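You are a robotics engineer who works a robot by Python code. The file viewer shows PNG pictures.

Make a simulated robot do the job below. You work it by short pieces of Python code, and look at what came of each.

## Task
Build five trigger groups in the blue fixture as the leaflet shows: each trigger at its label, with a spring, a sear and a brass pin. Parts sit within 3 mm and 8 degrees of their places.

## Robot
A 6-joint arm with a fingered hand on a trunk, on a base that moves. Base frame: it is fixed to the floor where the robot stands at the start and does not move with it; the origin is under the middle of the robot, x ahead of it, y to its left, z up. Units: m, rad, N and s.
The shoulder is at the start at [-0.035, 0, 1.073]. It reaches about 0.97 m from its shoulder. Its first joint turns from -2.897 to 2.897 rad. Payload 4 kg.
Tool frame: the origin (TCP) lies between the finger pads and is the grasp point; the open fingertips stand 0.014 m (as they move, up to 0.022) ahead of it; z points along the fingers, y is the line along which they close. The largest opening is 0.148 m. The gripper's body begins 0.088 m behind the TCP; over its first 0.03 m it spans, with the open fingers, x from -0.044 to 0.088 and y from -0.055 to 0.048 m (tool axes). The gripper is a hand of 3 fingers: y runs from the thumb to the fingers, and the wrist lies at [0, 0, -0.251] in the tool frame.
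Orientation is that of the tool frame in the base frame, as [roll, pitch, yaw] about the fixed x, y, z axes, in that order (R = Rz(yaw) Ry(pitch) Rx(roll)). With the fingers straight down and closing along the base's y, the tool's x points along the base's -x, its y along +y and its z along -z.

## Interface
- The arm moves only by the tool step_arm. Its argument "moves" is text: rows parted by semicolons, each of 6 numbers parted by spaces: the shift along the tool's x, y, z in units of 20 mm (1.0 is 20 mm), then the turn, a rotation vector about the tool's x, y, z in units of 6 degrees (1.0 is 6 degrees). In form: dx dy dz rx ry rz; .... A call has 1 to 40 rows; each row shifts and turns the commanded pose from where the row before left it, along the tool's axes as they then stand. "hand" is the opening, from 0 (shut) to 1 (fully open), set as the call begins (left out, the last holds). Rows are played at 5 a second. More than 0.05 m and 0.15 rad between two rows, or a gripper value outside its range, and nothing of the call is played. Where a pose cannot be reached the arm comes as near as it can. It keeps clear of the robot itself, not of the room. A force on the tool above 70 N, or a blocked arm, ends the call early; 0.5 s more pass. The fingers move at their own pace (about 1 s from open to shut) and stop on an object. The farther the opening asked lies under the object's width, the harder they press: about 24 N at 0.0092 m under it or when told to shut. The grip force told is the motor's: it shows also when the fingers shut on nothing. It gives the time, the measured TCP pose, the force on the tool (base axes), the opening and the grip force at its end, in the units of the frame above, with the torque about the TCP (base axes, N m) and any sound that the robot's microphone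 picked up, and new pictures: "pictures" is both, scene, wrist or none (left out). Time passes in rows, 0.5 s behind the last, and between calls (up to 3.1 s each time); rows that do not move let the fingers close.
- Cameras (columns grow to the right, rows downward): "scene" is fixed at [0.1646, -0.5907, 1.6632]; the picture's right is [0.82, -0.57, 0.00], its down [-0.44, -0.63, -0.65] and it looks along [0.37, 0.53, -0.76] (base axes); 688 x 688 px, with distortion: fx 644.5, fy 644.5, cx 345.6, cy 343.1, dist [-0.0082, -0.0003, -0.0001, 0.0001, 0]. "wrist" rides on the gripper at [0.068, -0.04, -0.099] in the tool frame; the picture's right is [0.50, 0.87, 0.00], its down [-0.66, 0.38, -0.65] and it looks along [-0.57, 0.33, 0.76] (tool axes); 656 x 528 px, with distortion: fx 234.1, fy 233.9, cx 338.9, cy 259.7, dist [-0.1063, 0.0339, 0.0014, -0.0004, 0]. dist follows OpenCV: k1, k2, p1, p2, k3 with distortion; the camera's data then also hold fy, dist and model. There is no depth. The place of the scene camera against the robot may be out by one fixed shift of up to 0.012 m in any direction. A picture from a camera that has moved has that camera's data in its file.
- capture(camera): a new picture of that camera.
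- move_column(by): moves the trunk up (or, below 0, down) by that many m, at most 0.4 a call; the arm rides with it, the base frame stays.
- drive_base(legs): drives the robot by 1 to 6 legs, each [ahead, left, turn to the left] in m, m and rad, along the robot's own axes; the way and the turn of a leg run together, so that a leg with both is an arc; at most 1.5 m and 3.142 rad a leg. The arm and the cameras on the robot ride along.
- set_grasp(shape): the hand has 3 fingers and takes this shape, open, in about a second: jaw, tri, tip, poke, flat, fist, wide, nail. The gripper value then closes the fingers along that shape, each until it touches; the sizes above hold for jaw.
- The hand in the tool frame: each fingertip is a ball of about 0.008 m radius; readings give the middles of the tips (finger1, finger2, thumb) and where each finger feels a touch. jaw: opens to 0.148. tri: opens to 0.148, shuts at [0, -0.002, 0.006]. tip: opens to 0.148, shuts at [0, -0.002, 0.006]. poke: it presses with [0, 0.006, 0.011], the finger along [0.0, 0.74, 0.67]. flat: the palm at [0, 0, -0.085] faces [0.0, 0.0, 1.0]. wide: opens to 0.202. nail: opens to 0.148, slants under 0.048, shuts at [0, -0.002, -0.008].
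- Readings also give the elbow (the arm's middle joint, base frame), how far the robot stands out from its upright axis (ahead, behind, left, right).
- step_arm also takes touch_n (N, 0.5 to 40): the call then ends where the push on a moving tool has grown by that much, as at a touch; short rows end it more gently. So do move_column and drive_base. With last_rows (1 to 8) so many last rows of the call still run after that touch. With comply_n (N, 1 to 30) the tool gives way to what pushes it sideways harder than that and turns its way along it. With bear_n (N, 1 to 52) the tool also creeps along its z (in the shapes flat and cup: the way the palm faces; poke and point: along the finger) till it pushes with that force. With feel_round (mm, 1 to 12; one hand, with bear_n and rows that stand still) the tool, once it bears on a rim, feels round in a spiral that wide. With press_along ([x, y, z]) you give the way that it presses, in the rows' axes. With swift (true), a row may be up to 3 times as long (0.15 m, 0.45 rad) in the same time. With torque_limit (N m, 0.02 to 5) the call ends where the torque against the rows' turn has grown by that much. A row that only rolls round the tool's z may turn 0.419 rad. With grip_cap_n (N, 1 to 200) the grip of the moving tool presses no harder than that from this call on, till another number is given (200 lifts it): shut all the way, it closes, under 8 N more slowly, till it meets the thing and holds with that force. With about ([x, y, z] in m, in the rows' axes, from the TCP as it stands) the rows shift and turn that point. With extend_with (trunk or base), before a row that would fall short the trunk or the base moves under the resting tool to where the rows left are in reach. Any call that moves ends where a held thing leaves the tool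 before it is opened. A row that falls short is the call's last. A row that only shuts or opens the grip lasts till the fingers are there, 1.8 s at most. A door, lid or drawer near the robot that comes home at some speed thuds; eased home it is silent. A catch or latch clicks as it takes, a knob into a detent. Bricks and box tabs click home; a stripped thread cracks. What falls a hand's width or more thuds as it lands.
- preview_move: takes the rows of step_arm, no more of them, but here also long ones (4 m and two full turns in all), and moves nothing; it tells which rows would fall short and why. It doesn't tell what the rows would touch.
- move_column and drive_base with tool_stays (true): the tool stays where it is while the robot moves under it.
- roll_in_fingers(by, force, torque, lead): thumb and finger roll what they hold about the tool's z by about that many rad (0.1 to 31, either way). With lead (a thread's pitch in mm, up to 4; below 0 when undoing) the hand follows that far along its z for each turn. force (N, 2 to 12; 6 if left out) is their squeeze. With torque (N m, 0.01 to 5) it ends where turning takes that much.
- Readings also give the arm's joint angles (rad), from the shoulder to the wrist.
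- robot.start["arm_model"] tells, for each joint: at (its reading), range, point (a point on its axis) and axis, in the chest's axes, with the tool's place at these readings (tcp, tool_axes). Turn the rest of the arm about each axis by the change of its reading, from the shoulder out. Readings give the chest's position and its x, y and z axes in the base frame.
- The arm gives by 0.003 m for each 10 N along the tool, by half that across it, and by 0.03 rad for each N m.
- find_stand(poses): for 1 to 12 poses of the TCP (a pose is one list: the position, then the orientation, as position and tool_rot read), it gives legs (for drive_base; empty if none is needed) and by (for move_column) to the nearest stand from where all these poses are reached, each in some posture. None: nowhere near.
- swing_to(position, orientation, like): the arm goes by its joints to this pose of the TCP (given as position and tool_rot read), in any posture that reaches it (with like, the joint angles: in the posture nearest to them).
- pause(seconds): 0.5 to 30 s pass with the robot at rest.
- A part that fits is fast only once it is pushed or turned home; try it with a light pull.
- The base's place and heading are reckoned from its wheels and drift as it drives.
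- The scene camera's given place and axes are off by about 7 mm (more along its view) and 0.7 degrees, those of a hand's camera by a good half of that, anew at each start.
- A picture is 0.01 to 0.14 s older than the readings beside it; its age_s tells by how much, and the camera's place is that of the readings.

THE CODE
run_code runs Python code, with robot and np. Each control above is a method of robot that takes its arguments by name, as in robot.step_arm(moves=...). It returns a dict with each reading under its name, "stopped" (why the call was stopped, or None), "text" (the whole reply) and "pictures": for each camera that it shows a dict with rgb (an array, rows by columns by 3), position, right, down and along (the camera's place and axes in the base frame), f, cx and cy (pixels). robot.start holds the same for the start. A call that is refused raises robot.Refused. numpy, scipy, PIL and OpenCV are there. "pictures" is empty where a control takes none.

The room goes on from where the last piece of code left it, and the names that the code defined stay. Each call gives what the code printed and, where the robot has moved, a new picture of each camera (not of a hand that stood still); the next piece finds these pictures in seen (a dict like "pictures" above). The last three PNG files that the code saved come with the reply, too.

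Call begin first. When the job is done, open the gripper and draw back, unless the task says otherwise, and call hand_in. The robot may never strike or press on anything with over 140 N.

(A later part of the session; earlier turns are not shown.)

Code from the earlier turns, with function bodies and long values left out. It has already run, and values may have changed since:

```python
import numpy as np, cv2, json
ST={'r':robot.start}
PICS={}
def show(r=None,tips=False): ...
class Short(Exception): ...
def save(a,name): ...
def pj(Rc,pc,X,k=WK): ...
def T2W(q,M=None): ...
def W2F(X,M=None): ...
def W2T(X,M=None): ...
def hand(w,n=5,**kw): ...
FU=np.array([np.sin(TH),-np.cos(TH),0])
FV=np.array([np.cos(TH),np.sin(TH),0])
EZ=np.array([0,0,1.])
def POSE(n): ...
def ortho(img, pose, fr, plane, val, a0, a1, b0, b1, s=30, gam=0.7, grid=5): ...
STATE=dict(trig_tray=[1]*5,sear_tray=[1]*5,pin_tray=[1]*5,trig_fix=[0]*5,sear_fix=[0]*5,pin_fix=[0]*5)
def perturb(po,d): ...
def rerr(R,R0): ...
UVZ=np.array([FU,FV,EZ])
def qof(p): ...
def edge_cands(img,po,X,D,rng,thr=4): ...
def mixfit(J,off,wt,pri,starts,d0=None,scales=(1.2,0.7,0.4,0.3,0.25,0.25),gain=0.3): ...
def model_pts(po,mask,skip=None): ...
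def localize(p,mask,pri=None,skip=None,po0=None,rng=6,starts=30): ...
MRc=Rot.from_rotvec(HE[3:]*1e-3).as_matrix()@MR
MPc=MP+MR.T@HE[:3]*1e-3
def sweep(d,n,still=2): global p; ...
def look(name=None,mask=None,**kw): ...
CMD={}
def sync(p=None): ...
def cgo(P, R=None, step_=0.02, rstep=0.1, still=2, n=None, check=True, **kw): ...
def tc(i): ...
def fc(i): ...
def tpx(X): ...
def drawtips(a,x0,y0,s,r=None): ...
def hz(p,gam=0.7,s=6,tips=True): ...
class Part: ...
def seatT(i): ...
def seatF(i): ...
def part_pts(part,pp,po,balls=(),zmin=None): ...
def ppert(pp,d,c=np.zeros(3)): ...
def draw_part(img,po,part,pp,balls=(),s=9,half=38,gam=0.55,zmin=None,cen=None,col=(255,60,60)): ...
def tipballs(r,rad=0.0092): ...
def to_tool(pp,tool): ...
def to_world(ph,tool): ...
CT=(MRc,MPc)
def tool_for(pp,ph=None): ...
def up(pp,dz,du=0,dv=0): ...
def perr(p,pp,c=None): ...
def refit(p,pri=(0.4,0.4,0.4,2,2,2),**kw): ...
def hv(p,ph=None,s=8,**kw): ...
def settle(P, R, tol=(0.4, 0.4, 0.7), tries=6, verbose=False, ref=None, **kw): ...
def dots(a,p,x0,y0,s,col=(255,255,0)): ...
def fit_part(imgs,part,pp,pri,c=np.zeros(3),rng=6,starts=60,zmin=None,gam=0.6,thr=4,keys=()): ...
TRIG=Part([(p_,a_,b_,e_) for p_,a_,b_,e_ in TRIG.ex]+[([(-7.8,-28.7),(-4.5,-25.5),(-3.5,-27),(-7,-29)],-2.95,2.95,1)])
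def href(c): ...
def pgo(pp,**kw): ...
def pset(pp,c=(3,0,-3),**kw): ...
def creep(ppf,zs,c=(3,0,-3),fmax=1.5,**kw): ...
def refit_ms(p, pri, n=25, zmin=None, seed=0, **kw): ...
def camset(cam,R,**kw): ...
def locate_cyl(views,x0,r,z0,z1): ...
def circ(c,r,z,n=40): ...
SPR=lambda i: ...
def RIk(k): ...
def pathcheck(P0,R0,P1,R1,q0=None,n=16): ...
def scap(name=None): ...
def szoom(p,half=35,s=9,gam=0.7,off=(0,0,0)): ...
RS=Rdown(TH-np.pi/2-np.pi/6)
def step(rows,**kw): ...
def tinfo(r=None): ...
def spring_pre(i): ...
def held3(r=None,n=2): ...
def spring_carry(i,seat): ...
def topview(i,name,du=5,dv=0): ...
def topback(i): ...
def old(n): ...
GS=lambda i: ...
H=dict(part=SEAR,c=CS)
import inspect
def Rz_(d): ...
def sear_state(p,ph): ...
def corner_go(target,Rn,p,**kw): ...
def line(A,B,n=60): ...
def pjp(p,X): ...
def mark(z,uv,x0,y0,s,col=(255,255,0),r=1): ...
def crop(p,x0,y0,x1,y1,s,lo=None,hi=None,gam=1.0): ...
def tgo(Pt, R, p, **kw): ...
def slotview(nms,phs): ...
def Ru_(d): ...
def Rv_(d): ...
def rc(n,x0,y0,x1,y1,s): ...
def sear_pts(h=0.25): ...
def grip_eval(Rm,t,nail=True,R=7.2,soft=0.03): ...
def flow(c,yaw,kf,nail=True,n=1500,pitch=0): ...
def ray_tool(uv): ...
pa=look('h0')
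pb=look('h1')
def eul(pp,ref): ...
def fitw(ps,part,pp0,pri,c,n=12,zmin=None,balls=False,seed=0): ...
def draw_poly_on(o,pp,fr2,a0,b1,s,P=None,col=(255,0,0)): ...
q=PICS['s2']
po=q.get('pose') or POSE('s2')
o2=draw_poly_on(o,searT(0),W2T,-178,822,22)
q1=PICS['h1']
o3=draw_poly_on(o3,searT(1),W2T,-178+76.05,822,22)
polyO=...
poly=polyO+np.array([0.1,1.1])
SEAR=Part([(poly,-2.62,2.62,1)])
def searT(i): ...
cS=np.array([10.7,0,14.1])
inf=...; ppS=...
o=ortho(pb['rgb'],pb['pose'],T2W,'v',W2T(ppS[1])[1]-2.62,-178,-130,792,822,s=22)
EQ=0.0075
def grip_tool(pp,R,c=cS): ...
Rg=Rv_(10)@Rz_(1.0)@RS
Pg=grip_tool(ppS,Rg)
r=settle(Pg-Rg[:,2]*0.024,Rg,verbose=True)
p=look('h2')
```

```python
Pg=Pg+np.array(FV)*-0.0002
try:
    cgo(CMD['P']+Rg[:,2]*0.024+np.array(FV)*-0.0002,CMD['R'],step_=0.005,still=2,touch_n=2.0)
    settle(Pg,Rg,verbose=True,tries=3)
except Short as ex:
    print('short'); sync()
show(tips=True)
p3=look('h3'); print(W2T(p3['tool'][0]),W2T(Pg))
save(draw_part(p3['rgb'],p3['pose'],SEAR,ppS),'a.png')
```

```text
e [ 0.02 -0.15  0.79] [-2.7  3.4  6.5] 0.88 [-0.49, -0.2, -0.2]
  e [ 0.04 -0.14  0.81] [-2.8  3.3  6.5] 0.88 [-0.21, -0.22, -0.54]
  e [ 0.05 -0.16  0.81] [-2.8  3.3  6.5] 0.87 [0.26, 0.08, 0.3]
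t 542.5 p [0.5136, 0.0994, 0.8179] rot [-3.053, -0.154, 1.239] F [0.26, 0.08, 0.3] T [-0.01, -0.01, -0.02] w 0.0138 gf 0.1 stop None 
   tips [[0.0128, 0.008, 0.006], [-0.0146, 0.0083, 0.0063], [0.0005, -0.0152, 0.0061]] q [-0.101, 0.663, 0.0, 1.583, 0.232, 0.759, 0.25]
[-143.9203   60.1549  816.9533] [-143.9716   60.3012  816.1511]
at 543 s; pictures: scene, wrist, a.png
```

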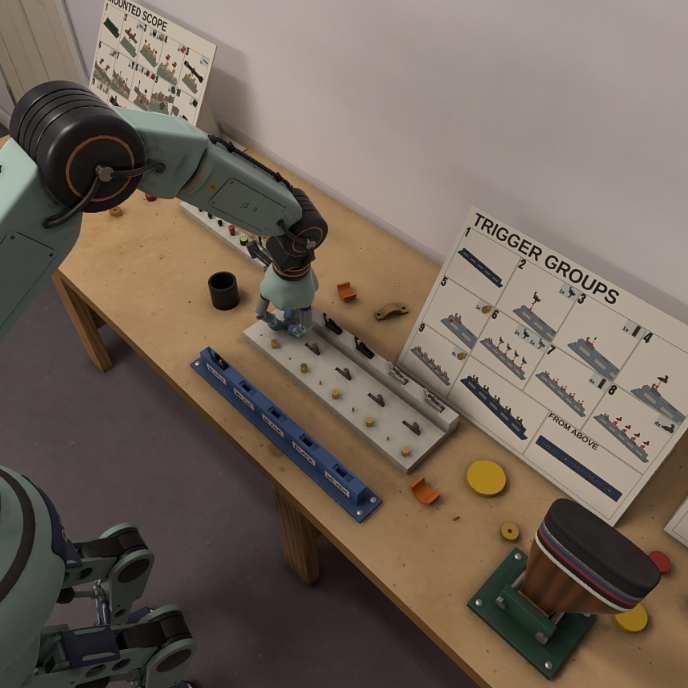

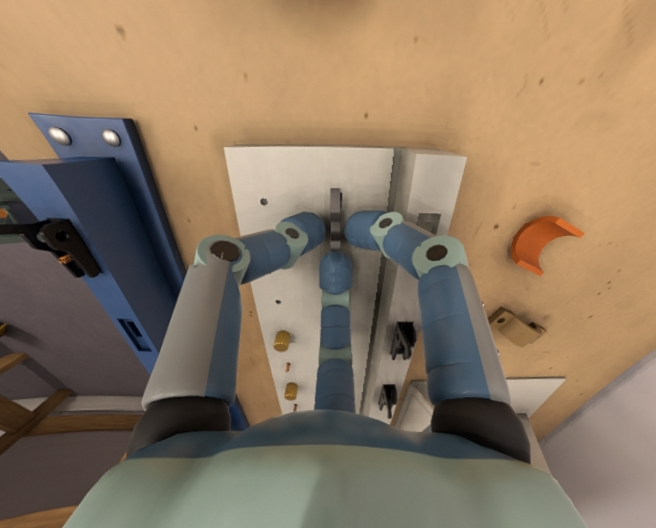

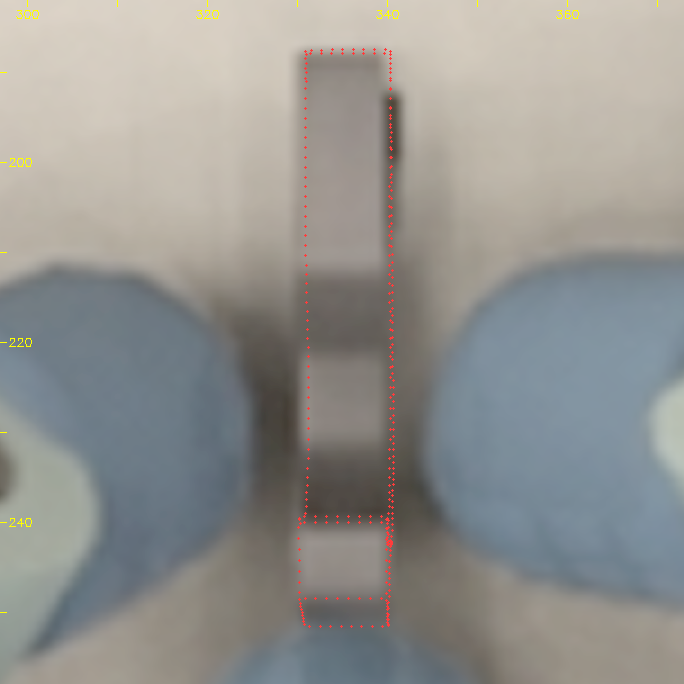

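```python
hand(0.0,6,grip_cap_n=4)
show(tips=True)
p4=look('h4'); print(W2T(p4['tool'][0]))
hand(0.0,3)
show(tips=True)
p5=look('h5'); print(W2T(p5['tool'][0]))
def strip(ps,x0=315,y0=180,x1=357,y1=262,s=8,**kw):
    return np.hstack([crop(q,x0,y0,x1,y1,s,lo=20,hi=190,gam=0.8) for q in ps])
save(strip([p3,p4,p5]),'a.png')
```

```text
t 544.5 p [0.5136, 0.0993, 0.8174] rot [-3.053, -0.154, 1.239] F [0.19, 0.06, 0.06] T [0.0, 0.01, -0.02] w 0.0026 gf 4.3 stop None {'touch': [[0.0033, 0.0009, 0.0057], [-0.0024, 0.0005, 0.0051], [0.0, -0.0043, 0.0061]]}
   tips [[0.0081, 0.0044, 0.0058], [-0.0084, 0.0052, 0.0067], [0.0, -0.0104, 0.0061]] q [-0.101, 0.663, 0.0, 1.583, 0.234, 0.757, 0.25]
[-143.8764   60.132   816.4495]
t 545.3 p [0.5136, 0.0993, 0.8174] rot [-3.053, -0.154, 1.239] F [0.13, 0.05, 0.25] T [0.0, 0.02, -0.02] w 0.0026 gf 4.2 stop None {'touch': [[0.0034, 0.0011, 0.0061], [-0.0029, 0.0008, 0.0048], [0.0, -0.0046, 0.0061]]}
   tips [[0.0081, 0.0044, 0.0058], [-0.0085, 0.0045, 0.0064], [0.0, -0.0104, 0.0061]] q [-0.101, 0.663, 0.0, 1.583, 0.234, 0.757, 0.25]
[-143.8657   60.1338  816.4584]
at 545 s; pictures: scene, wrist, a.png
```

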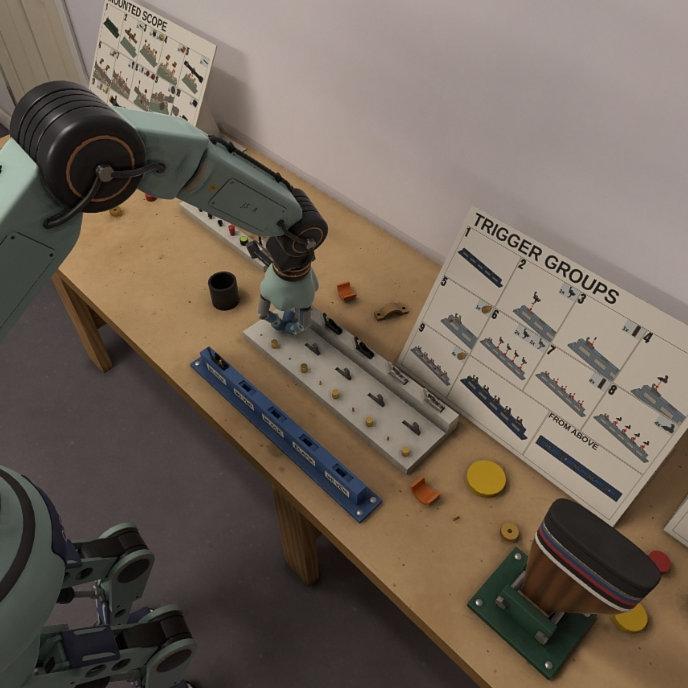

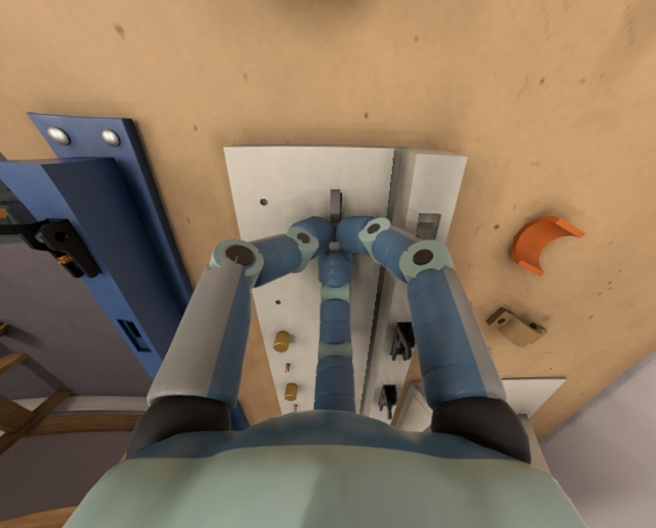

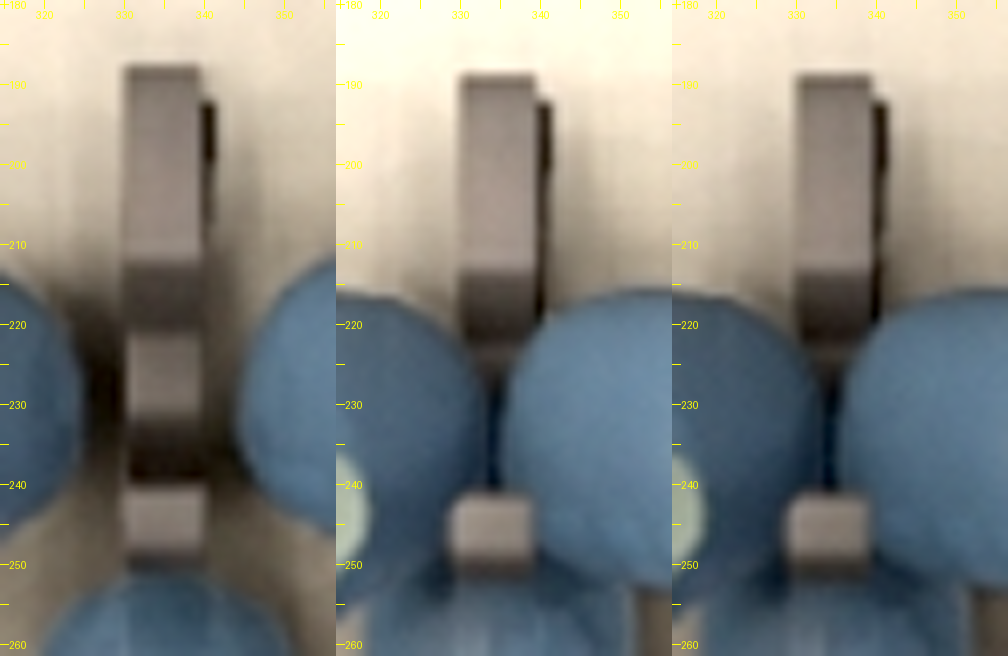

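```python
cgo(CMD['P']+np.array([0,0,0.011]),CMD['R'],step_=0.004,still=1)
show(tips=True)
p6=look('h6'); print(W2T(p6['tool'][0]))
hand(0.0,5)
show(tips=True)
p7=look('h7')
save(strip([p5,p6,p7]),'a.png')
```

```text
t 546.2 p [0.5135, 0.0991, 0.8279] rot [-3.055, -0.154, 1.239] F [-0.4, -0.2, -0.1] T [0.02, -0.01, 0.01] w 0.0026 gf 3.9 stop None {'touch': [[0.0023, 0.001, 0.0055], [-0.003, 0.0014, 0.0062], [-0.0003, -0.0037, 0.0065]]}
   tips [[0.0072, 0.0036, 0.0066], [-0.0085, 0.0045, 0.0064], [0.0, -0.0104, 0.0061]] q [-0.101, 0.644, 0.0, 1.585, 0.229, 0.775, 0.257]
[-143.8862   60.1314  827.5132]
t 547.3 p [0.5135, 0.0992, 0.8275] rot [-3.053, -0.154, 1.239] F [-0.04, -0.03, -0.2] T [-0.02, 0.0, 0.01] w 0.0026 gf 4.2 stop None {'touch': [[0.0036, 0.001, 0.0054], [-0.0032, 0.0012, 0.0059], [-0.0001, -0.0039, 0.006]]}
   tips [[0.0072, 0.0036, 0.0066], [-0.0085, 0.0045, 0.0064], [0.0, -0.0104, 0.0061]] q [-0.101, 0.644, 0.0, 1.583, 0.229, 0.777, 0.257]
at 547 s; pictures: scene, wrist, a.png
```

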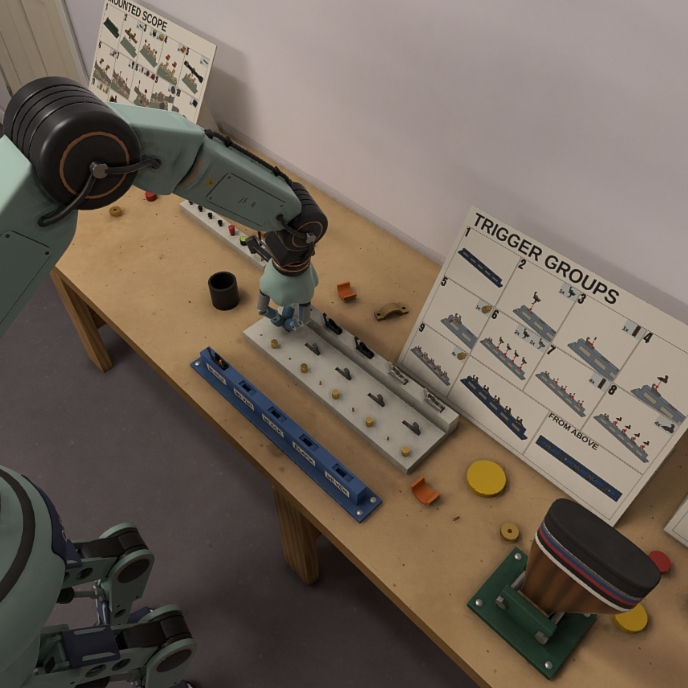

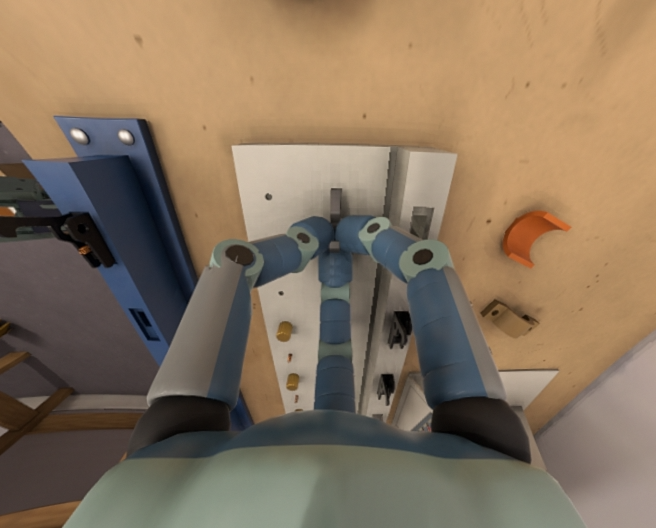

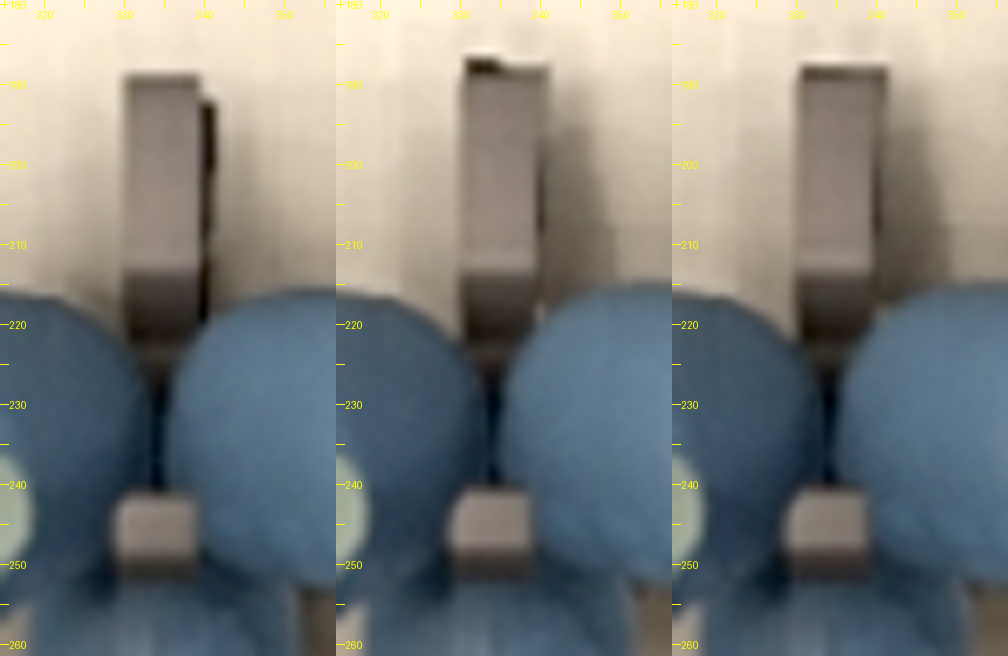

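```python
STATE['sear_tray'][0]=0
ph0=to_tool(ppS,p5['tool'])
H.update(part=SEAR,c=cS,ph=ph0)
Rl=Rv_(-3)@RS
cgo(T2W((-150,40,850)),Rl,step_=0.012,still=1)
show(tips=True)
p8=look('h8'); print(W2T(p8['tool'][0]))
print(tipballs(p8['r']))
ph1,inf=refit_ms(p8,(0.7,0.7,0.7,2.5,2.5,2.5),n=20)
print(inf)
pw=to_world(ph1,p8['tool']); print(eul(pw,searT(0)), (ph1[0]@cS/1000+ph1[1])*1000)
save(hv(p8,ph1,s=10),'b.png'); save(strip([p7,p8]),'a.png')
```

```text
t 548.4 p [0.4937, 0.1016, 0.8499] rot [3.116, 0.045, 1.231] F [-0.6, 0.6, 0.3] T [-0.01, 0.03, 0.01] w 0.0016 gf 4.4 stop None {'touch': [[0.0026, 0.0021, 0.0056], [-0.0031, 0.0019, 0.006], [0.0004, -0.0032, 0.0061]]}
   tips [[0.0076, 0.0052, 0.0069], [-0.0065, 0.0047, 0.0062], [0.0, -0.009, 0.0058]] q [-0.218, 0.559, 0.0, 1.667, -0.129, 0.759, 0.648]
[-149.4938   41.7612  850.5711]
[(array([0.0076, 0.0052, 0.0069]), 0.0092), (array([-0.0065,  0.0047,  0.0062]), 0.0092), (array([ 0.    , -0.009 ,  0.0058]), 0.0092)]
{'d': array([ 0.62,  0.  , -0.33, -3.34, -2.23, -1.21]), 'sd': array([0.39, 0.32, 0.61, 1.17, 1.92, 0.72]), 'sc': np.float64(116.35094493676333), 'n': 135, 'inl': 0.98}
[-0.3232 -1.7032 -2.4168] [-0.3032  0.649   8.1824]
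at 548 s; pictures: scene, wrist, b.png, a.png
```

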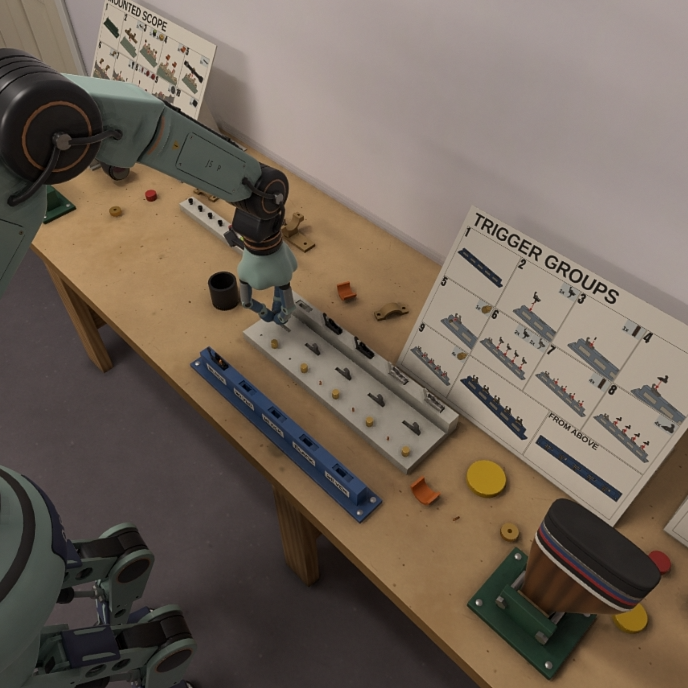

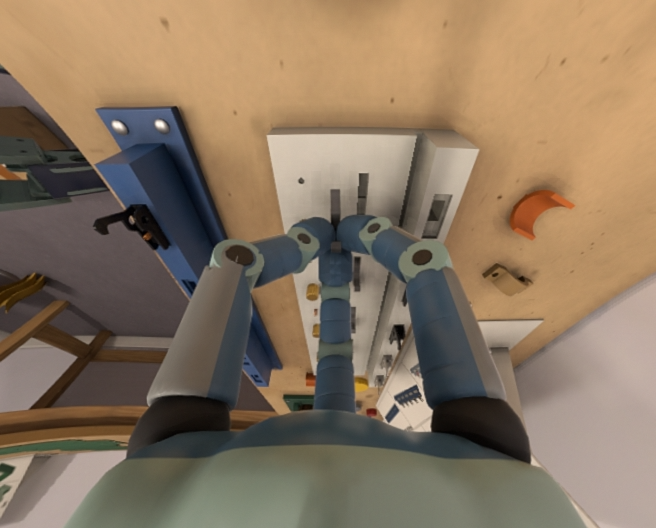

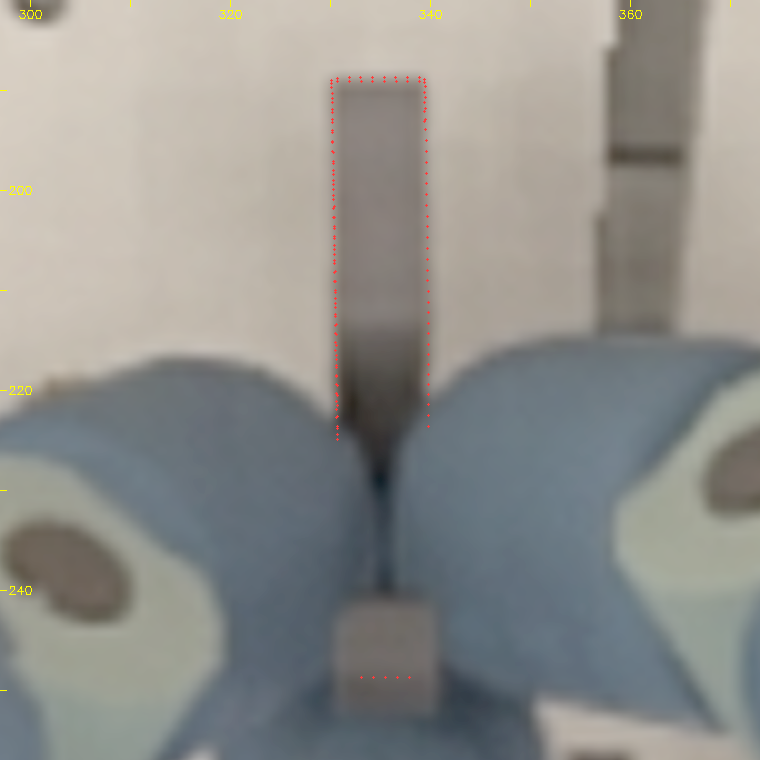

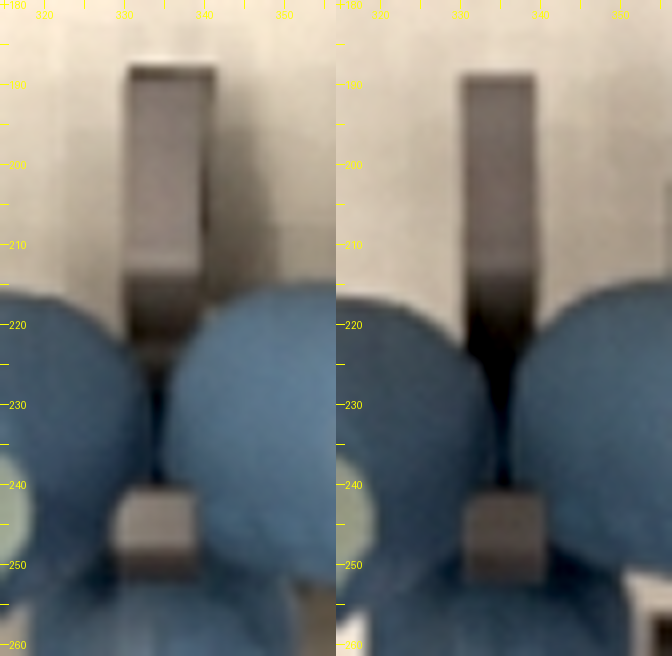

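```python
from scipy.ndimage import map_coordinates as mapc, gaussian_filter1d as g1
from scipy.optimize import least_squares as lsq
def tpix(X):  # tool-frame points (m) -> pixels
    return pj(MRc,MPc,np.atleast_2d(X))
print(np.allclose(CT[0],MRc), np.allclose(CT[1],MPc), CT)
def sub_edge(prof,xs,x0,sign=0,w=2.0):
    g=np.gradient(g1(prof,2),xs); g=np.abs(g) if sign==0 else g*sign
    m=np.abs(xs-x0)<=w; i=np.argmax(np.where(m,g,-1e9))
    lo,hi=max(0,i-5),min(len(xs),i+6); ww=np.clip(g[lo:hi]-0.5*g[i],0,None)
    return (ww@xs[lo:hi])/ww.sum(), g[i]
def spx(ph,u,v,z): return tpix(ph[0]@np.array([u,v,z])/1000+ph[1])[0]
def sear_meas(p,ph,body_sign=0):
    im=p['rgb'].astype(float); lum=im.mean(2); red=(im[...,0]-im[...,2])/(lum+20)*100
    M={}
    def hprof(ch,y0,y1,xs): return np.mean([mapc(ch,[np.full_like(xs,y),xs],order=3,prefilter=True) for y in np.arange(y0,y1+.01,1.0)],0)
    def vprof(ch,x0,x1,ys): return np.mean([mapc(ch,[ys,np.full_like(ys,x)],order=3,prefilter=True) for x in np.arange(x0,x1+.01,1.0)],0)
    lum=lum[150:290,300:370]; red=red[150:290,300:370]; ox,oy=300,150
    xs=np.arange(20,50,0.2); ys=np.arange(20,120,0.2)
    side=[]
    for (u,z) in [(-12.6,-2.3),(-10,-0.5),(-7.4,1.3),(-4.8,3.1),(-2.0,4.4)]:
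        c=spx(ph,u,0,z); pr=hprof(lum,c[1]-oy-2,c[1]-oy+2,xs); pr2=hprof(red,c[1]-oy-2,c[1]-oy+2,xs)
        for v in (-2.62,2.62):
            e=spx(ph,u,v,z); x,g=sub_edge(pr,xs,e[0]-ox,w=2.2); x2,g2=sub_edge(pr2,xs,e[0]-ox,w=2.2)
            if g2*1.5>g: x,g=x2,g2*1.5
            side.append((u,v,z,x+ox,g))
    for (u,z) in [(6.3,20.9),(10.3,20.9)]:
        c=spx(ph,u,0,z); pr=hprof(red,c[1]-oy-1,c[1]-oy+1,xs)
        for v in (-2.62,2.62):
            e=spx(ph,u,v,z); x,g=sub_edge(pr,xs,e[0]-ox,sign=1 if v<0 else -1,w=3.0); side.append((u,v,z,x+ox,g*1.5))
    rows=[]
    for (u,z,ch,sg) in [(-14.2,-3.4,lum,0),(-3.3,4.15,lum,-1),(4.2,19.8,red,1),(13.1,19.3,red,-1)]:
        c=spx(ph,u,0,z); pr=vprof(ch,c[0]-ox-2,c[0]-ox+2,ys); y,g=sub_edge(pr,ys,c[1]-oy,sign=sg,w=3.0); rows.append((u,0,z,y+oy,g))
    return np.array(side),np.array(rows)
def sear_fit(p,ph0,pri=(0.7,1.0,0.5,3,3,3),it=2,off=None,verbose=False):
    ph=ph0; pri=np.array(pri,float)
    for k in range(it):
        S,Rw=sear_meas(p,ph)
        def res(d):
            q=ppert(ph0,d,cS)
            a=np.array([spx(q,*s[:3])[0]-s[3] for s in S]); b=np.array([spx(q,*s[:3])[1]-s[3] for s in Rw])
            if off is not None: b=b-off
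            return np.r_[a/0.25*np.clip(S[:,4]/6,0,1),b/0.4*np.clip(Rw[:,4]/4,0,1),d/pri]
        s=lsq(res,np.zeros(6),loss='soft_l1'); ph=ppert(ph0,s.x,cS)
    a=np.array([spx(ph,*x[:3])[0]-x[3] for x in S]); b=np.array([spx(ph,*x[:3])[1]-x[3] for x in Rw])
    if verbose: print('side',a.round(2),S[:,4].round(0)); print('rows',b.round(2),Rw[:,3].round(1),Rw[:,4].round(0))
    return ph,s.x
ph3_=to_tool(ppS,p3['tool'])
for nm,q,base in [('h3',p3,ph3_),('h5',p5,ph0),('h7',p7,ph0),('h8',p8,ph0)]:
    ph,d=sear_fit(q,base,verbose=True,it=3)
    print(nm,d.round(2),'in world',eul(to_world(ph,q['tool']),searT(0)).round(1))
```

```text
True True (array([[ 0.4967,  0.8679,  0.0006],
       [-0.6531,  0.3742, -0.6584],
       [-0.5716,  0.3267,  0.7527]]), array([ 0.071, -0.038, -0.099]))
code113:10: RuntimeWarning: invalid value encountered in scalar divide
  return (ww@xs[lo:hi])/ww.sum(), g[i]
Traceback (most recent call last):
  File "code113", line 49, in <module>
    ph,d=sear_fit(q,base,verbose=True,it=3)
         ~~~~~~~~^^^^^^^^^^^^^^^^^^^^^^^^^^
  File "code113", line 43, in sear_fit
    s=lsq(res,np.zeros(6),loss='soft_l1'); ph=ppert(ph0,s.x,cS)
ValueError: Residuals are not finite in the initial point.
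at 548 s; pictures: none, as the robot has not moved
```

```python
def sub_edge(prof,xs,x0,sign=0,w=2.0):
    g=np.gradient(g1(prof,2),xs); g=np.abs(g) if sign==0 else g*sign
    m=np.abs(xs-x0)<=w; i=np.argmax(np.where(m,g,-1e9))
    if g[i]<=0.2: return x0,0.0
    lo,hi=max(0,i-5),min(len(xs),i+6); ww=np.clip(g[lo:hi]-0.5*g[i],0,None)
    return (ww@xs[lo:hi])/ww.sum(), g[i]
for nm,q,base in [('h3',p3,ph3_),('h5',p5,ph0),('h7',p7,ph0),('h8',p8,ph0)]:
    ph,d=sear_fit(q,base,verbose=True,it=3)
    print(nm,d.round(2),'in world',eul(to_world(ph,q['tool']),searT(0)).round(1))
```

```text
side [ 0.37 -1.74  0.34 -2.14  0.34 -0.1   0.37 -0.27  0.09 -0.35  0.27  0.48 -0.63  0.22] [39. 26. 24. 59. 18. 35. 12. 29. 13.  4.  1.  1.  0.  1.]
rows [ 0.   -0.38  2.2   0.16] [187.6 212.2 238.  251.4] [50. 19.  1.  9.]
h3 [-0.19 -1.15  0.13  1.31  1.29 -1.06] in world [ 0.7 15.   2.2]
side [ 0.23 -1.96  0.19 -2.22  0.21 -0.04  0.23 -0.09  0.17 -0.15  0.8  -0.79  0.48 -0.81] [40. 35. 24. 57. 16. 39.  7. 38. 17. 23. 21. 23. 19. 20.]
rows [-0.09 -0.73  0.09  0.36] [188.7 213.4 240.5 252. ] [53. 20. 16.  9.]
h5 [ 0.12 -0.85  0.3  -0.51 -0.86 -1.31] in world [ 0.4 12.9  0.4]
side [ 0.03 -2.15  0.12  0.06  0.1  -0.03  0.13 -0.15  0.2  -0.13  0.69 -0.79  0.63 -0.96] [37. 28. 25. 11. 16. 27. 12. 29. 19. 12. 21. 24. 15. 19.]
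rows [ 0.15 -1.57  0.16  0.08] [187.7 213.5 239.8 251.6] [67. 20. 15. 10.]
h7 [-0.3  -0.84  0.2  -0.48 -0.57 -1.18] in world [ 0.6 13.1  0.5]
side [ 0.12 -0.09  0.03 -0.01  0.03 -0.13  0.25 -0.3   0.26 -0.12  0.35 -0.47  0.7  -0.76] [34. 40. 30. 33. 33. 27. 32. 25. 46. 32. 20. 21. 20. 18.]
rows [ 0.03 -0.96  0.16  0.1 ] [188.7 213.6 240.2 252.2] [45. 11. 12. 12.]
h8 [ 0.11  0.08  0.31 -1.84 -1.74  0.05] in world [ 0.9 -1.2 -0.9]
at 548 s; pictures: none, as the robot has not moved
```

```python
H['ph'],_=sear_fit(p8,ph0,it=3)
RF=seatF(0)[0]; print(W2F(seatF(0)[1]), eul(seatF(0),searT(0)))
trg=ppert(seatF(0),np.array([-0.4,0.3,0,0,0,0.8]),np.array([3,0,0.]))
def sear_seat(trg): return (trg[0].copy(), trg[0]@np.array([-6.6,0,6.8])/1000+trg[1])
seat=sear_seat(trg); print(W2F(seat[1]))
Ph,Rh=tool_for(up(seat,31,0,0.8)); print(W2F(Ph), np.round(rerr(Rh,RS),4) if 1 else 0)
cgo(T2W((-150,40,886)),CMD['R'],step_=0.02,still=0)
cgo(Ph+np.array([0,0,0.002]),Rh,step_=0.02,still=2)
show(tips=True)
p9=look('h9'); print(W2F(p9['tool'][0]))
ph,d=sear_fit(p9,H['ph'],verbose=True); print(d.round(2))
save(crop(p9,305,140,365,260,8,lo=10,hi=150,gam=0.6),'a.png')
save(draw_part(p9['rgb'],p9['pose'],TRIG,trg,gam=0.45),'b.png')
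```

```text
[-145.1409   -0.      822.4624] [0. 0. 0.]
[-152.14      0.1642  829.2624]
[-141.7838    0.5449  881.8615] [ 13.1 -30.6   5.6]
t 551.1 p [0.3724, 0.0762, 0.885] rot [3.117, 0.023, 1.232] F [-0.56, -0.42, 0.09] T [0.03, 0.03, 0.01] w 0.0031 gf 4.1 stop None {'touch': [[0.0033, 0.0021, 0.0065], [-0.0031, 0.0023, 0.0055], [0.0003, -0.003, 0.0064]]}
   tips [[0.0081, 0.0051, 0.006], [-0.0065, 0.0047, 0.0062], [0.0003, -0.0084, 0.0047]] q [-0.213, 0.251, 0.0, 2.126, -0.124, 0.593, 0.651]
[-141.1768    0.0875  884.37  ]
side [ 0.47 -0.67  0.37 -0.45  0.42 -0.3   0.51 -0.37  1.16 -1.83  0.55 -0.63  0.57 -0.59] [33. 33. 31. 29. 35. 34. 34. 30. 31. 25. 20. 23. 16. 18.]
rows [-0.04 -1.26  0.05  0.5 ] [188.7 214.1 241.  252.2] [34. 15. 13. 10.]
[-0.11 -0.14  0.36 -0.4   1.52 -0.22]
at 551 s; pictures: scene, wrist, a.png, b.png
```

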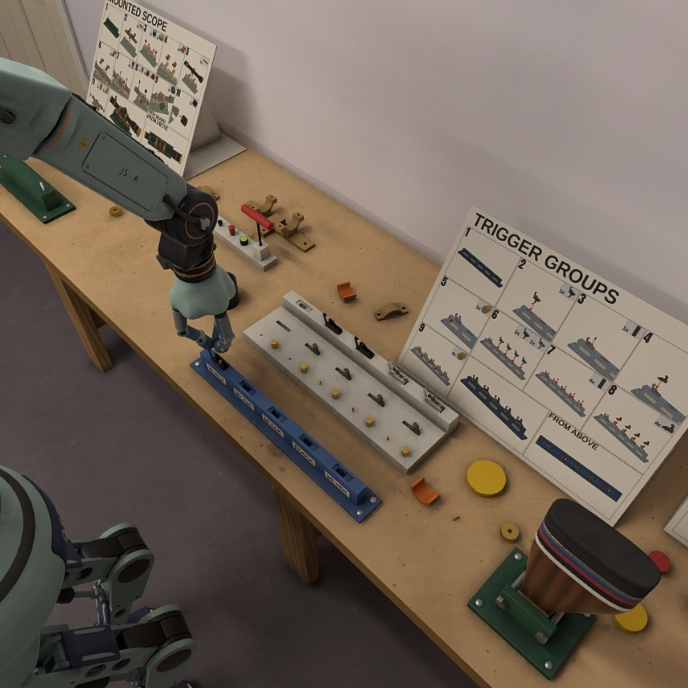

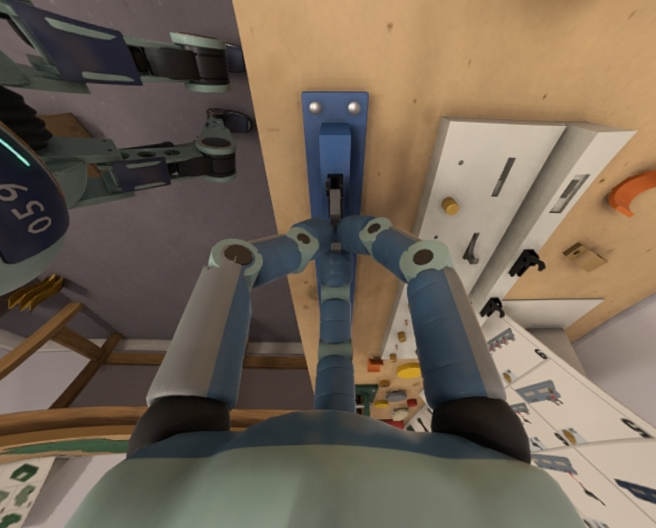

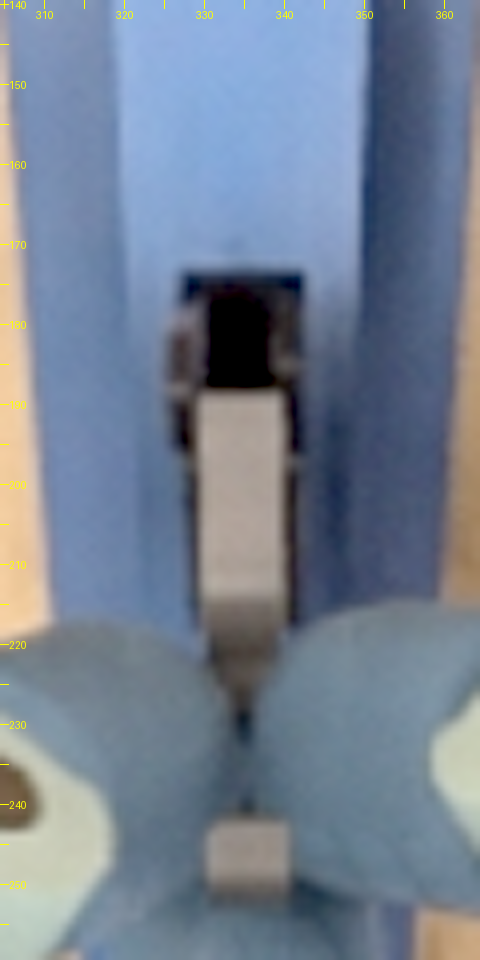

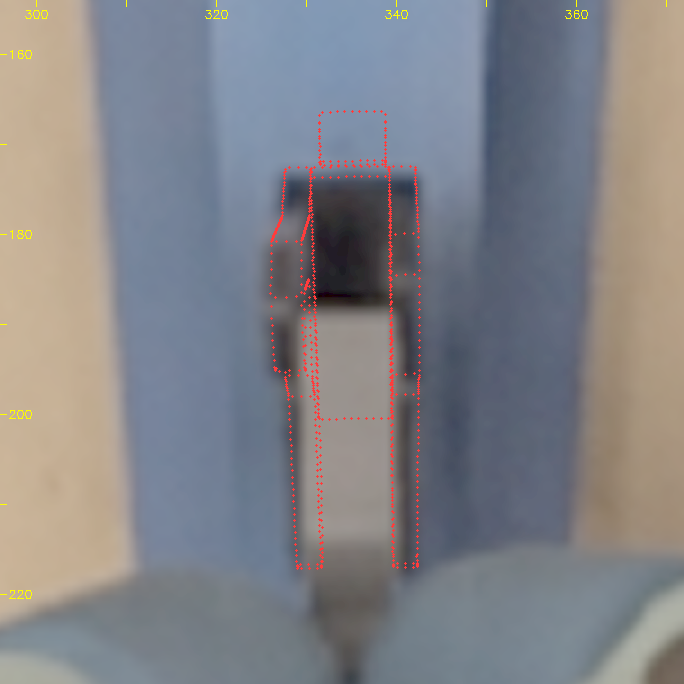

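```python
H['ph']=ph
trg=ppert(seatF(0),np.array([-0.4,0.0,0,0,0,0.6]),np.array([3,0,0.]))
seat=sear_seat(trg)
def sp(dz,du=0,dv=0,pitch=0,roll=0,yaw=0):
    return up(ppert(seat,np.array([0,0,0,roll,pitch,yaw],float),np.zeros(3)),dz,du,dv)
def sstate(p,refit=True,verbose=False):
    if refit:
        ph,d=sear_fit(p,H['ph'],pri=(0.5,1.0,0.25,2,2,3),verbose=verbose); H['ph']=ph
    pw=to_world(H['ph'],p['tool'])
    rel=lambda c:(seat[0].T@(pw[0]@np.array(c)/1000+pw[1]-seat[1])*1000-np.array(c))
    e=eul(pw,seat)
    print('  hole',rel((0,0,0)).round(2),'v nose %.2f mid %.2f rear %.2f head %.2f'%(rel((-13,0,-3.9))[1],rel((0,0,-3.9))[1],rel((17,0,-3.9))[1],rel((9,0,20))[1]),'ypr',e.round(1),'F',np.round(ST['r']['force'],1),'w',ST['r']['width'])
    return pw
def sgo(pp,p,**kw):
    P,R=tool_for(pp)
    Pl,Rl=p['tool']
    return cgo(CMD['P']+(P-Pl),R@Rl.T@CMD['R'],**kw)
sstate(p9,False)
try:
    sgo(sp(27,0,0.9,pitch=-6),p9,still=1)
    p=look(); sstate(p)
    sgo(sp(13,0,0.7,pitch=-6),p,step_=0.004,still=2,touch_n=1.5)
except Short: print('short'); sync()
p=look('j1'); sstate(p,verbose=True); show(tips=True)
def sview(p,name='a.png'):
    z=crop(p,312,160,358,260,9,lo=5,hi=150,gam=0.55)
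    pw=to_world(H['ph'],p['tool'])
    pts=np.array([pw[0]@np.array([u,v,zz])/1000+pw[1] for u,zz in [(-14.2,-3.4),(-3.3,4.15),(4.2,19.8),(13.1,19.3)] for v in (-2.62,2.62)])
    z2=mark(z,pjp(p,pts),312,160,9,col=(255,0,0),r=2)
    pts=np.array([trg[0]@np.array([u,v,zz])/1000+trg[1] for u,zz in [(-13.2,0),(-13.1,9.5),(-11,12),(-2.9,12),(1,8)] for v in (-5.1,-3.05,3.05,5.1)]+[trg[0]@np.array([u,v,zz])/1000+trg[1] for u,zz in [(-18.8,23.2),(-15.6,27.7),(-10.1,24.6)] for v in (-5.1,-3.05)])
    z2=mark(z2,pjp(p,pts),312,160,9,r=2)
    return np.hstack([z,z2])
save(sview(p),'a.png')
```

```text
hole [ 0.19  0.33 34.13] v nose 0.27 mid 0.29 rear 0.32 head 0.54 ypr [ 0.1  1.4 -0.5] F [ 1.   0.3 -0.3] w 0.0031
  hole [-1.44  0.86 27.82] v nose 0.85 mid 0.81 rear 0.76 head 1.06 ypr [-0.2 -5.  -0.6] F [0.6 0.2 0.1] w 0.0031
side [ 0.57 -1.02  0.68 -0.95  0.77 -1.13  0.81 -0.98  1.66 -0.35  0.36 -0.36  0.57 -0.85] [37. 25. 33. 22. 25. 24. 23. 23. 20. 20. 21. 19. 11. 16.]
rows [-0.06 -1.61  0.19  0.3 ] [188.5 214.4 241.1 252.5] [27.  9. 15. 11.]
  hole [ 0.06  1.98 12.55] v nose 2.04 mid 1.99 rear 1.92 head 1.88 ypr [-0.2 -5.7  0.2] F [-0.2 -0.5 -0.4] w 0.0031
t 553.3 p [0.374, 0.077, 0.8647] rot [3.028, 0.132, 1.234] F [-0.37, 0.29, 0.11] T [-0.03, -0.01, 0.02] w 0.0031 gf 4.0 stop None {'touch': [[0.0028, 0.0021, 0.0058], [-0.0025, 0.0017, 0.0057], [0.0003, -0.0034, 0.0056]]}
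   tips [[0.0081, 0.0051, 0.006], [-0.0065, 0.0047, 0.0062], [0.0003, -0.0084, 0.0047]] q [-0.302, 0.305, 0.0, 2.143, -0.429, 0.559, 0.995]
at 553 s; pictures: scene, wrist, a.png
```

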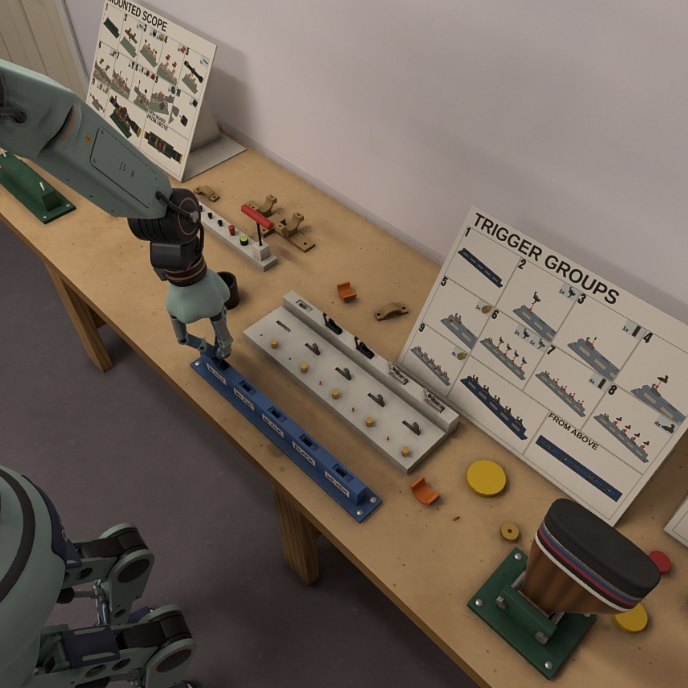

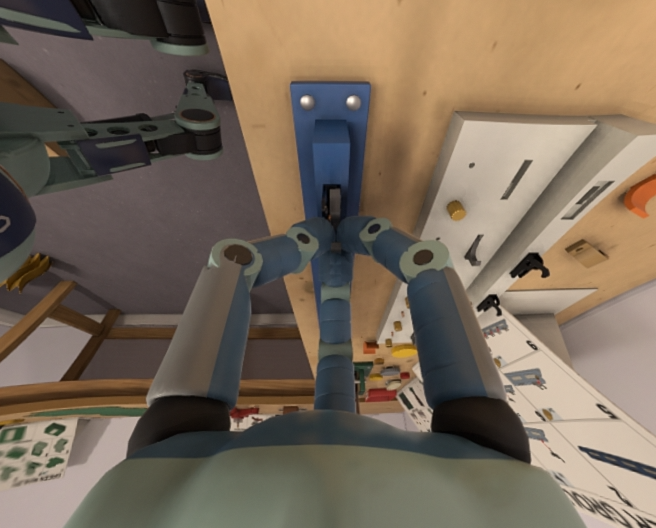

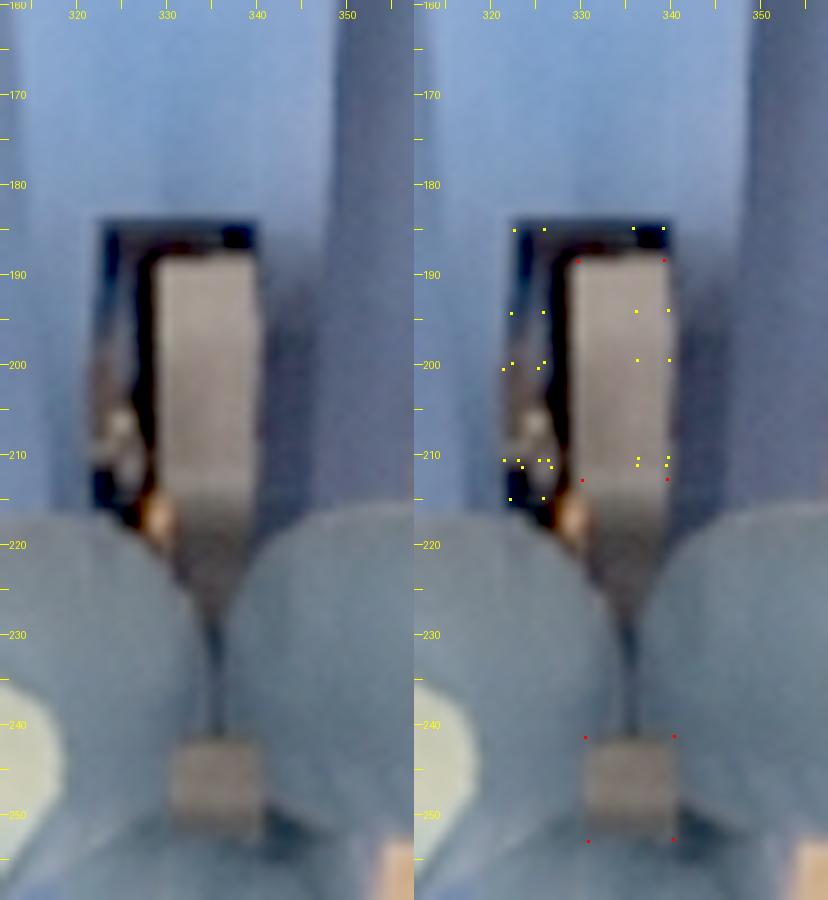

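```python
def sset(pp,tol=(0.5,0.22,0.9),tries=6,gain=1.0):
    for k in range(tries):
        p=look(); pw=sstate(p)
        c=np.array([0,0,-3.9])/1000
        e=seat[0].T@((pp[0]@c+pp[1])-(pw[0]@c+pw[1]))*1000
        if np.all(np.abs(e)<tol) or k==tries-1: return p,e
        e=np.where(np.abs(e)<np.array(tol)*0.7,0,e)
        cgo(CMD['P']+seat[0]@np.clip(e*gain,-2.5,2.5)/1000,CMD['R'],still=1,n=1)
p,e=sset(sp(12,0,-0.05,pitch=-6),gain=0.8); print(e)
PICS['j2']=p
save(sview(p),'a.png')
```

```text
hole [ 0.01  2.   12.56] v nose 2.11 mid 2.01 rear 1.89 head 1.89 ypr [-0.4 -5.9  0.2] F [-0.2 -0.5 -0.4] w 0.0031
  hole [ 0.35 -0.58 12.3 ] v nose -0.50 mid -0.57 rear -0.66 head -0.68 ypr [-0.3 -6.1  0.2] F [ 0.4 -0.2 -0.2] w 0.0031
  hole [-0.01  0.31 12.49] v nose 0.18 mid 0.30 rear 0.46 head 0.43 ypr [ 0.5 -6.  -0.2] F [-0.8 -0.5 -0.4] w 0.0031
  hole [-0.17 -0.01 12.73] v nose -0.23 mid -0.05 rear 0.17 head 0.32 ypr [ 0.8 -5.6 -0.7] F [-0.8  0.6  0. ] w 0.0031
[ 0.196   0.0028 -0.7275]
at 555 s; pictures: scene, wrist, a.png
```

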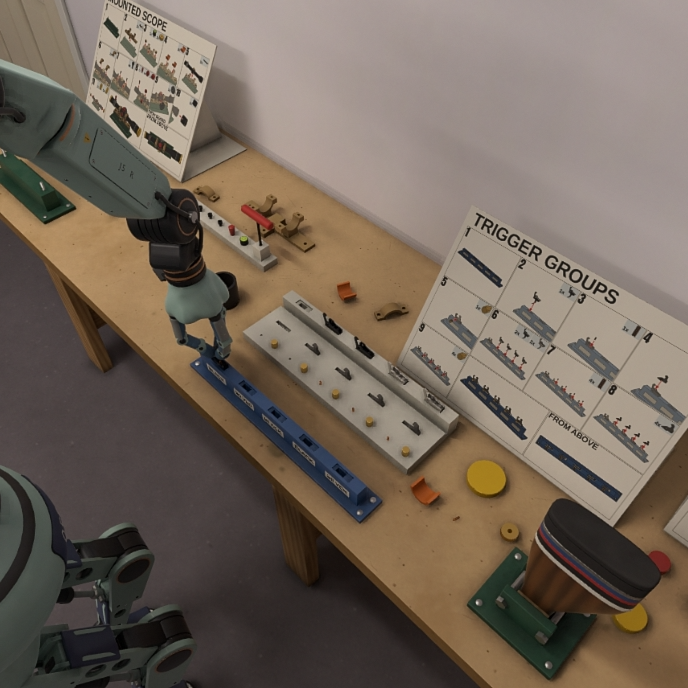

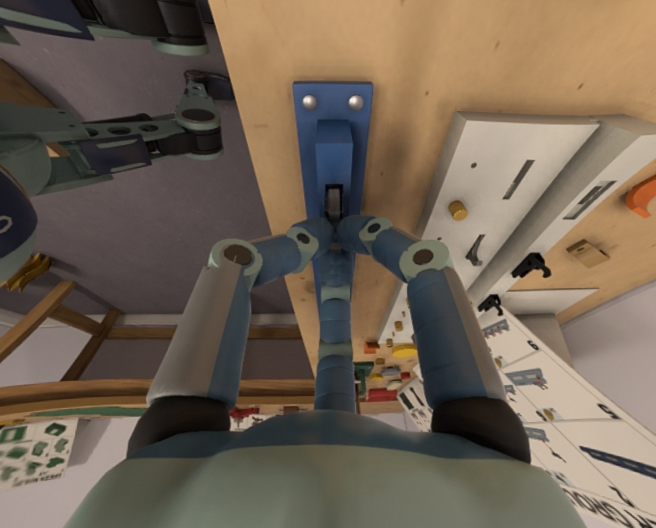

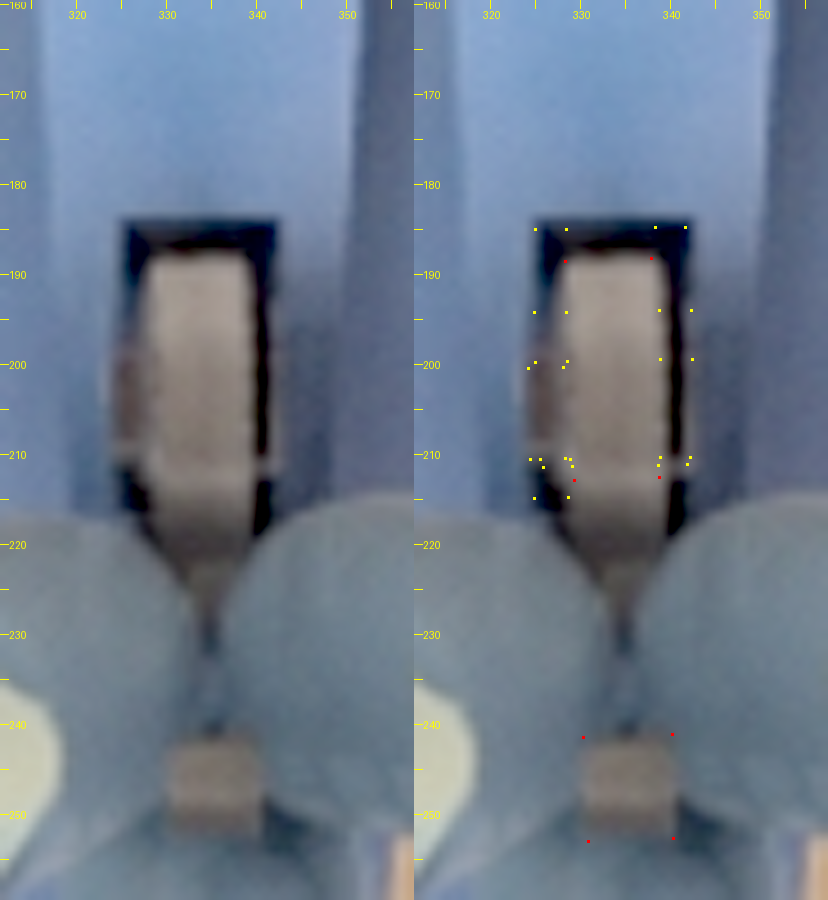

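```python
def sdown(dz,dv=0,du=0,f=1.5,n=None):
    try:
        cgo(CMD['P']+seat[0]@np.array([du,dv,-dz])/1000,CMD['R'],still=2,n=n or max(1,int(abs(dz)/1.0)),touch_n=f); ok=True
    except Short:
        print('  TOUCH'); sync(); ok=False
    p=look(); pw=sstate(p)
    return ok,p,seat[0].T@(pw[0]@np.array([0,0,-3.9e-3])+pw[1]-seat[1])*1000+np.array([0,0,3.9])
ok,p,x=sdown(2.2)
for k in range(3):
    if not ok or x[2]<6.5: break
    ok,p,x=sdown(2.0,dv=-np.clip(x[1],-0.5,0.5)*0.7)
PICS['j3']=p
show(tips=True)
save(sview(p),'a.png')
```

```text
hole [ 0.06 -0.33 11.28] v nose -0.48 mid -0.36 rear -0.20 head -0.10 ypr [ 0.5 -5.6 -0.5] F [-0.5  0.4  0.4] w 0.0031
  hole [-0.48 -0.38  8.11] v nose -0.64 mid -0.26 rear 0.23 head -0.74 ypr [ 1.7 -6.   1.6] F [ 0.5 -0.3  0. ] w 0.0026
  hole [ 1.12 -0.19  6.14] v nose -0.50 mid 0.03 rear 0.72 head -0.92 ypr [  2.4 -10.5   2.7] F [-0.4 -0.2 -0.1] w 0.0026
t 558.1 p [0.3724, 0.077, 0.8596] rot [3.03, 0.131, 1.232] F [-0.15, 0.08, 0.19] T [0.0, 0.0, 0.0] w 0.0026 gf 4.1 stop None {'touch': [[0.004, 0.0011, 0.006], [-0.0031, 0.0011, 0.0059], [0.0011, -0.0032, 0.0063]]}
   tips [[0.0083, 0.0041, 0.0057], [-0.0084, 0.0037, 0.0059], [0.0, -0.0097, 0.0052]] q [-0.3, 0.316, 0.0, 2.152, -0.442, 0.541, 1.009]
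at 558 s; pictures: scene, wrist, a.png
```

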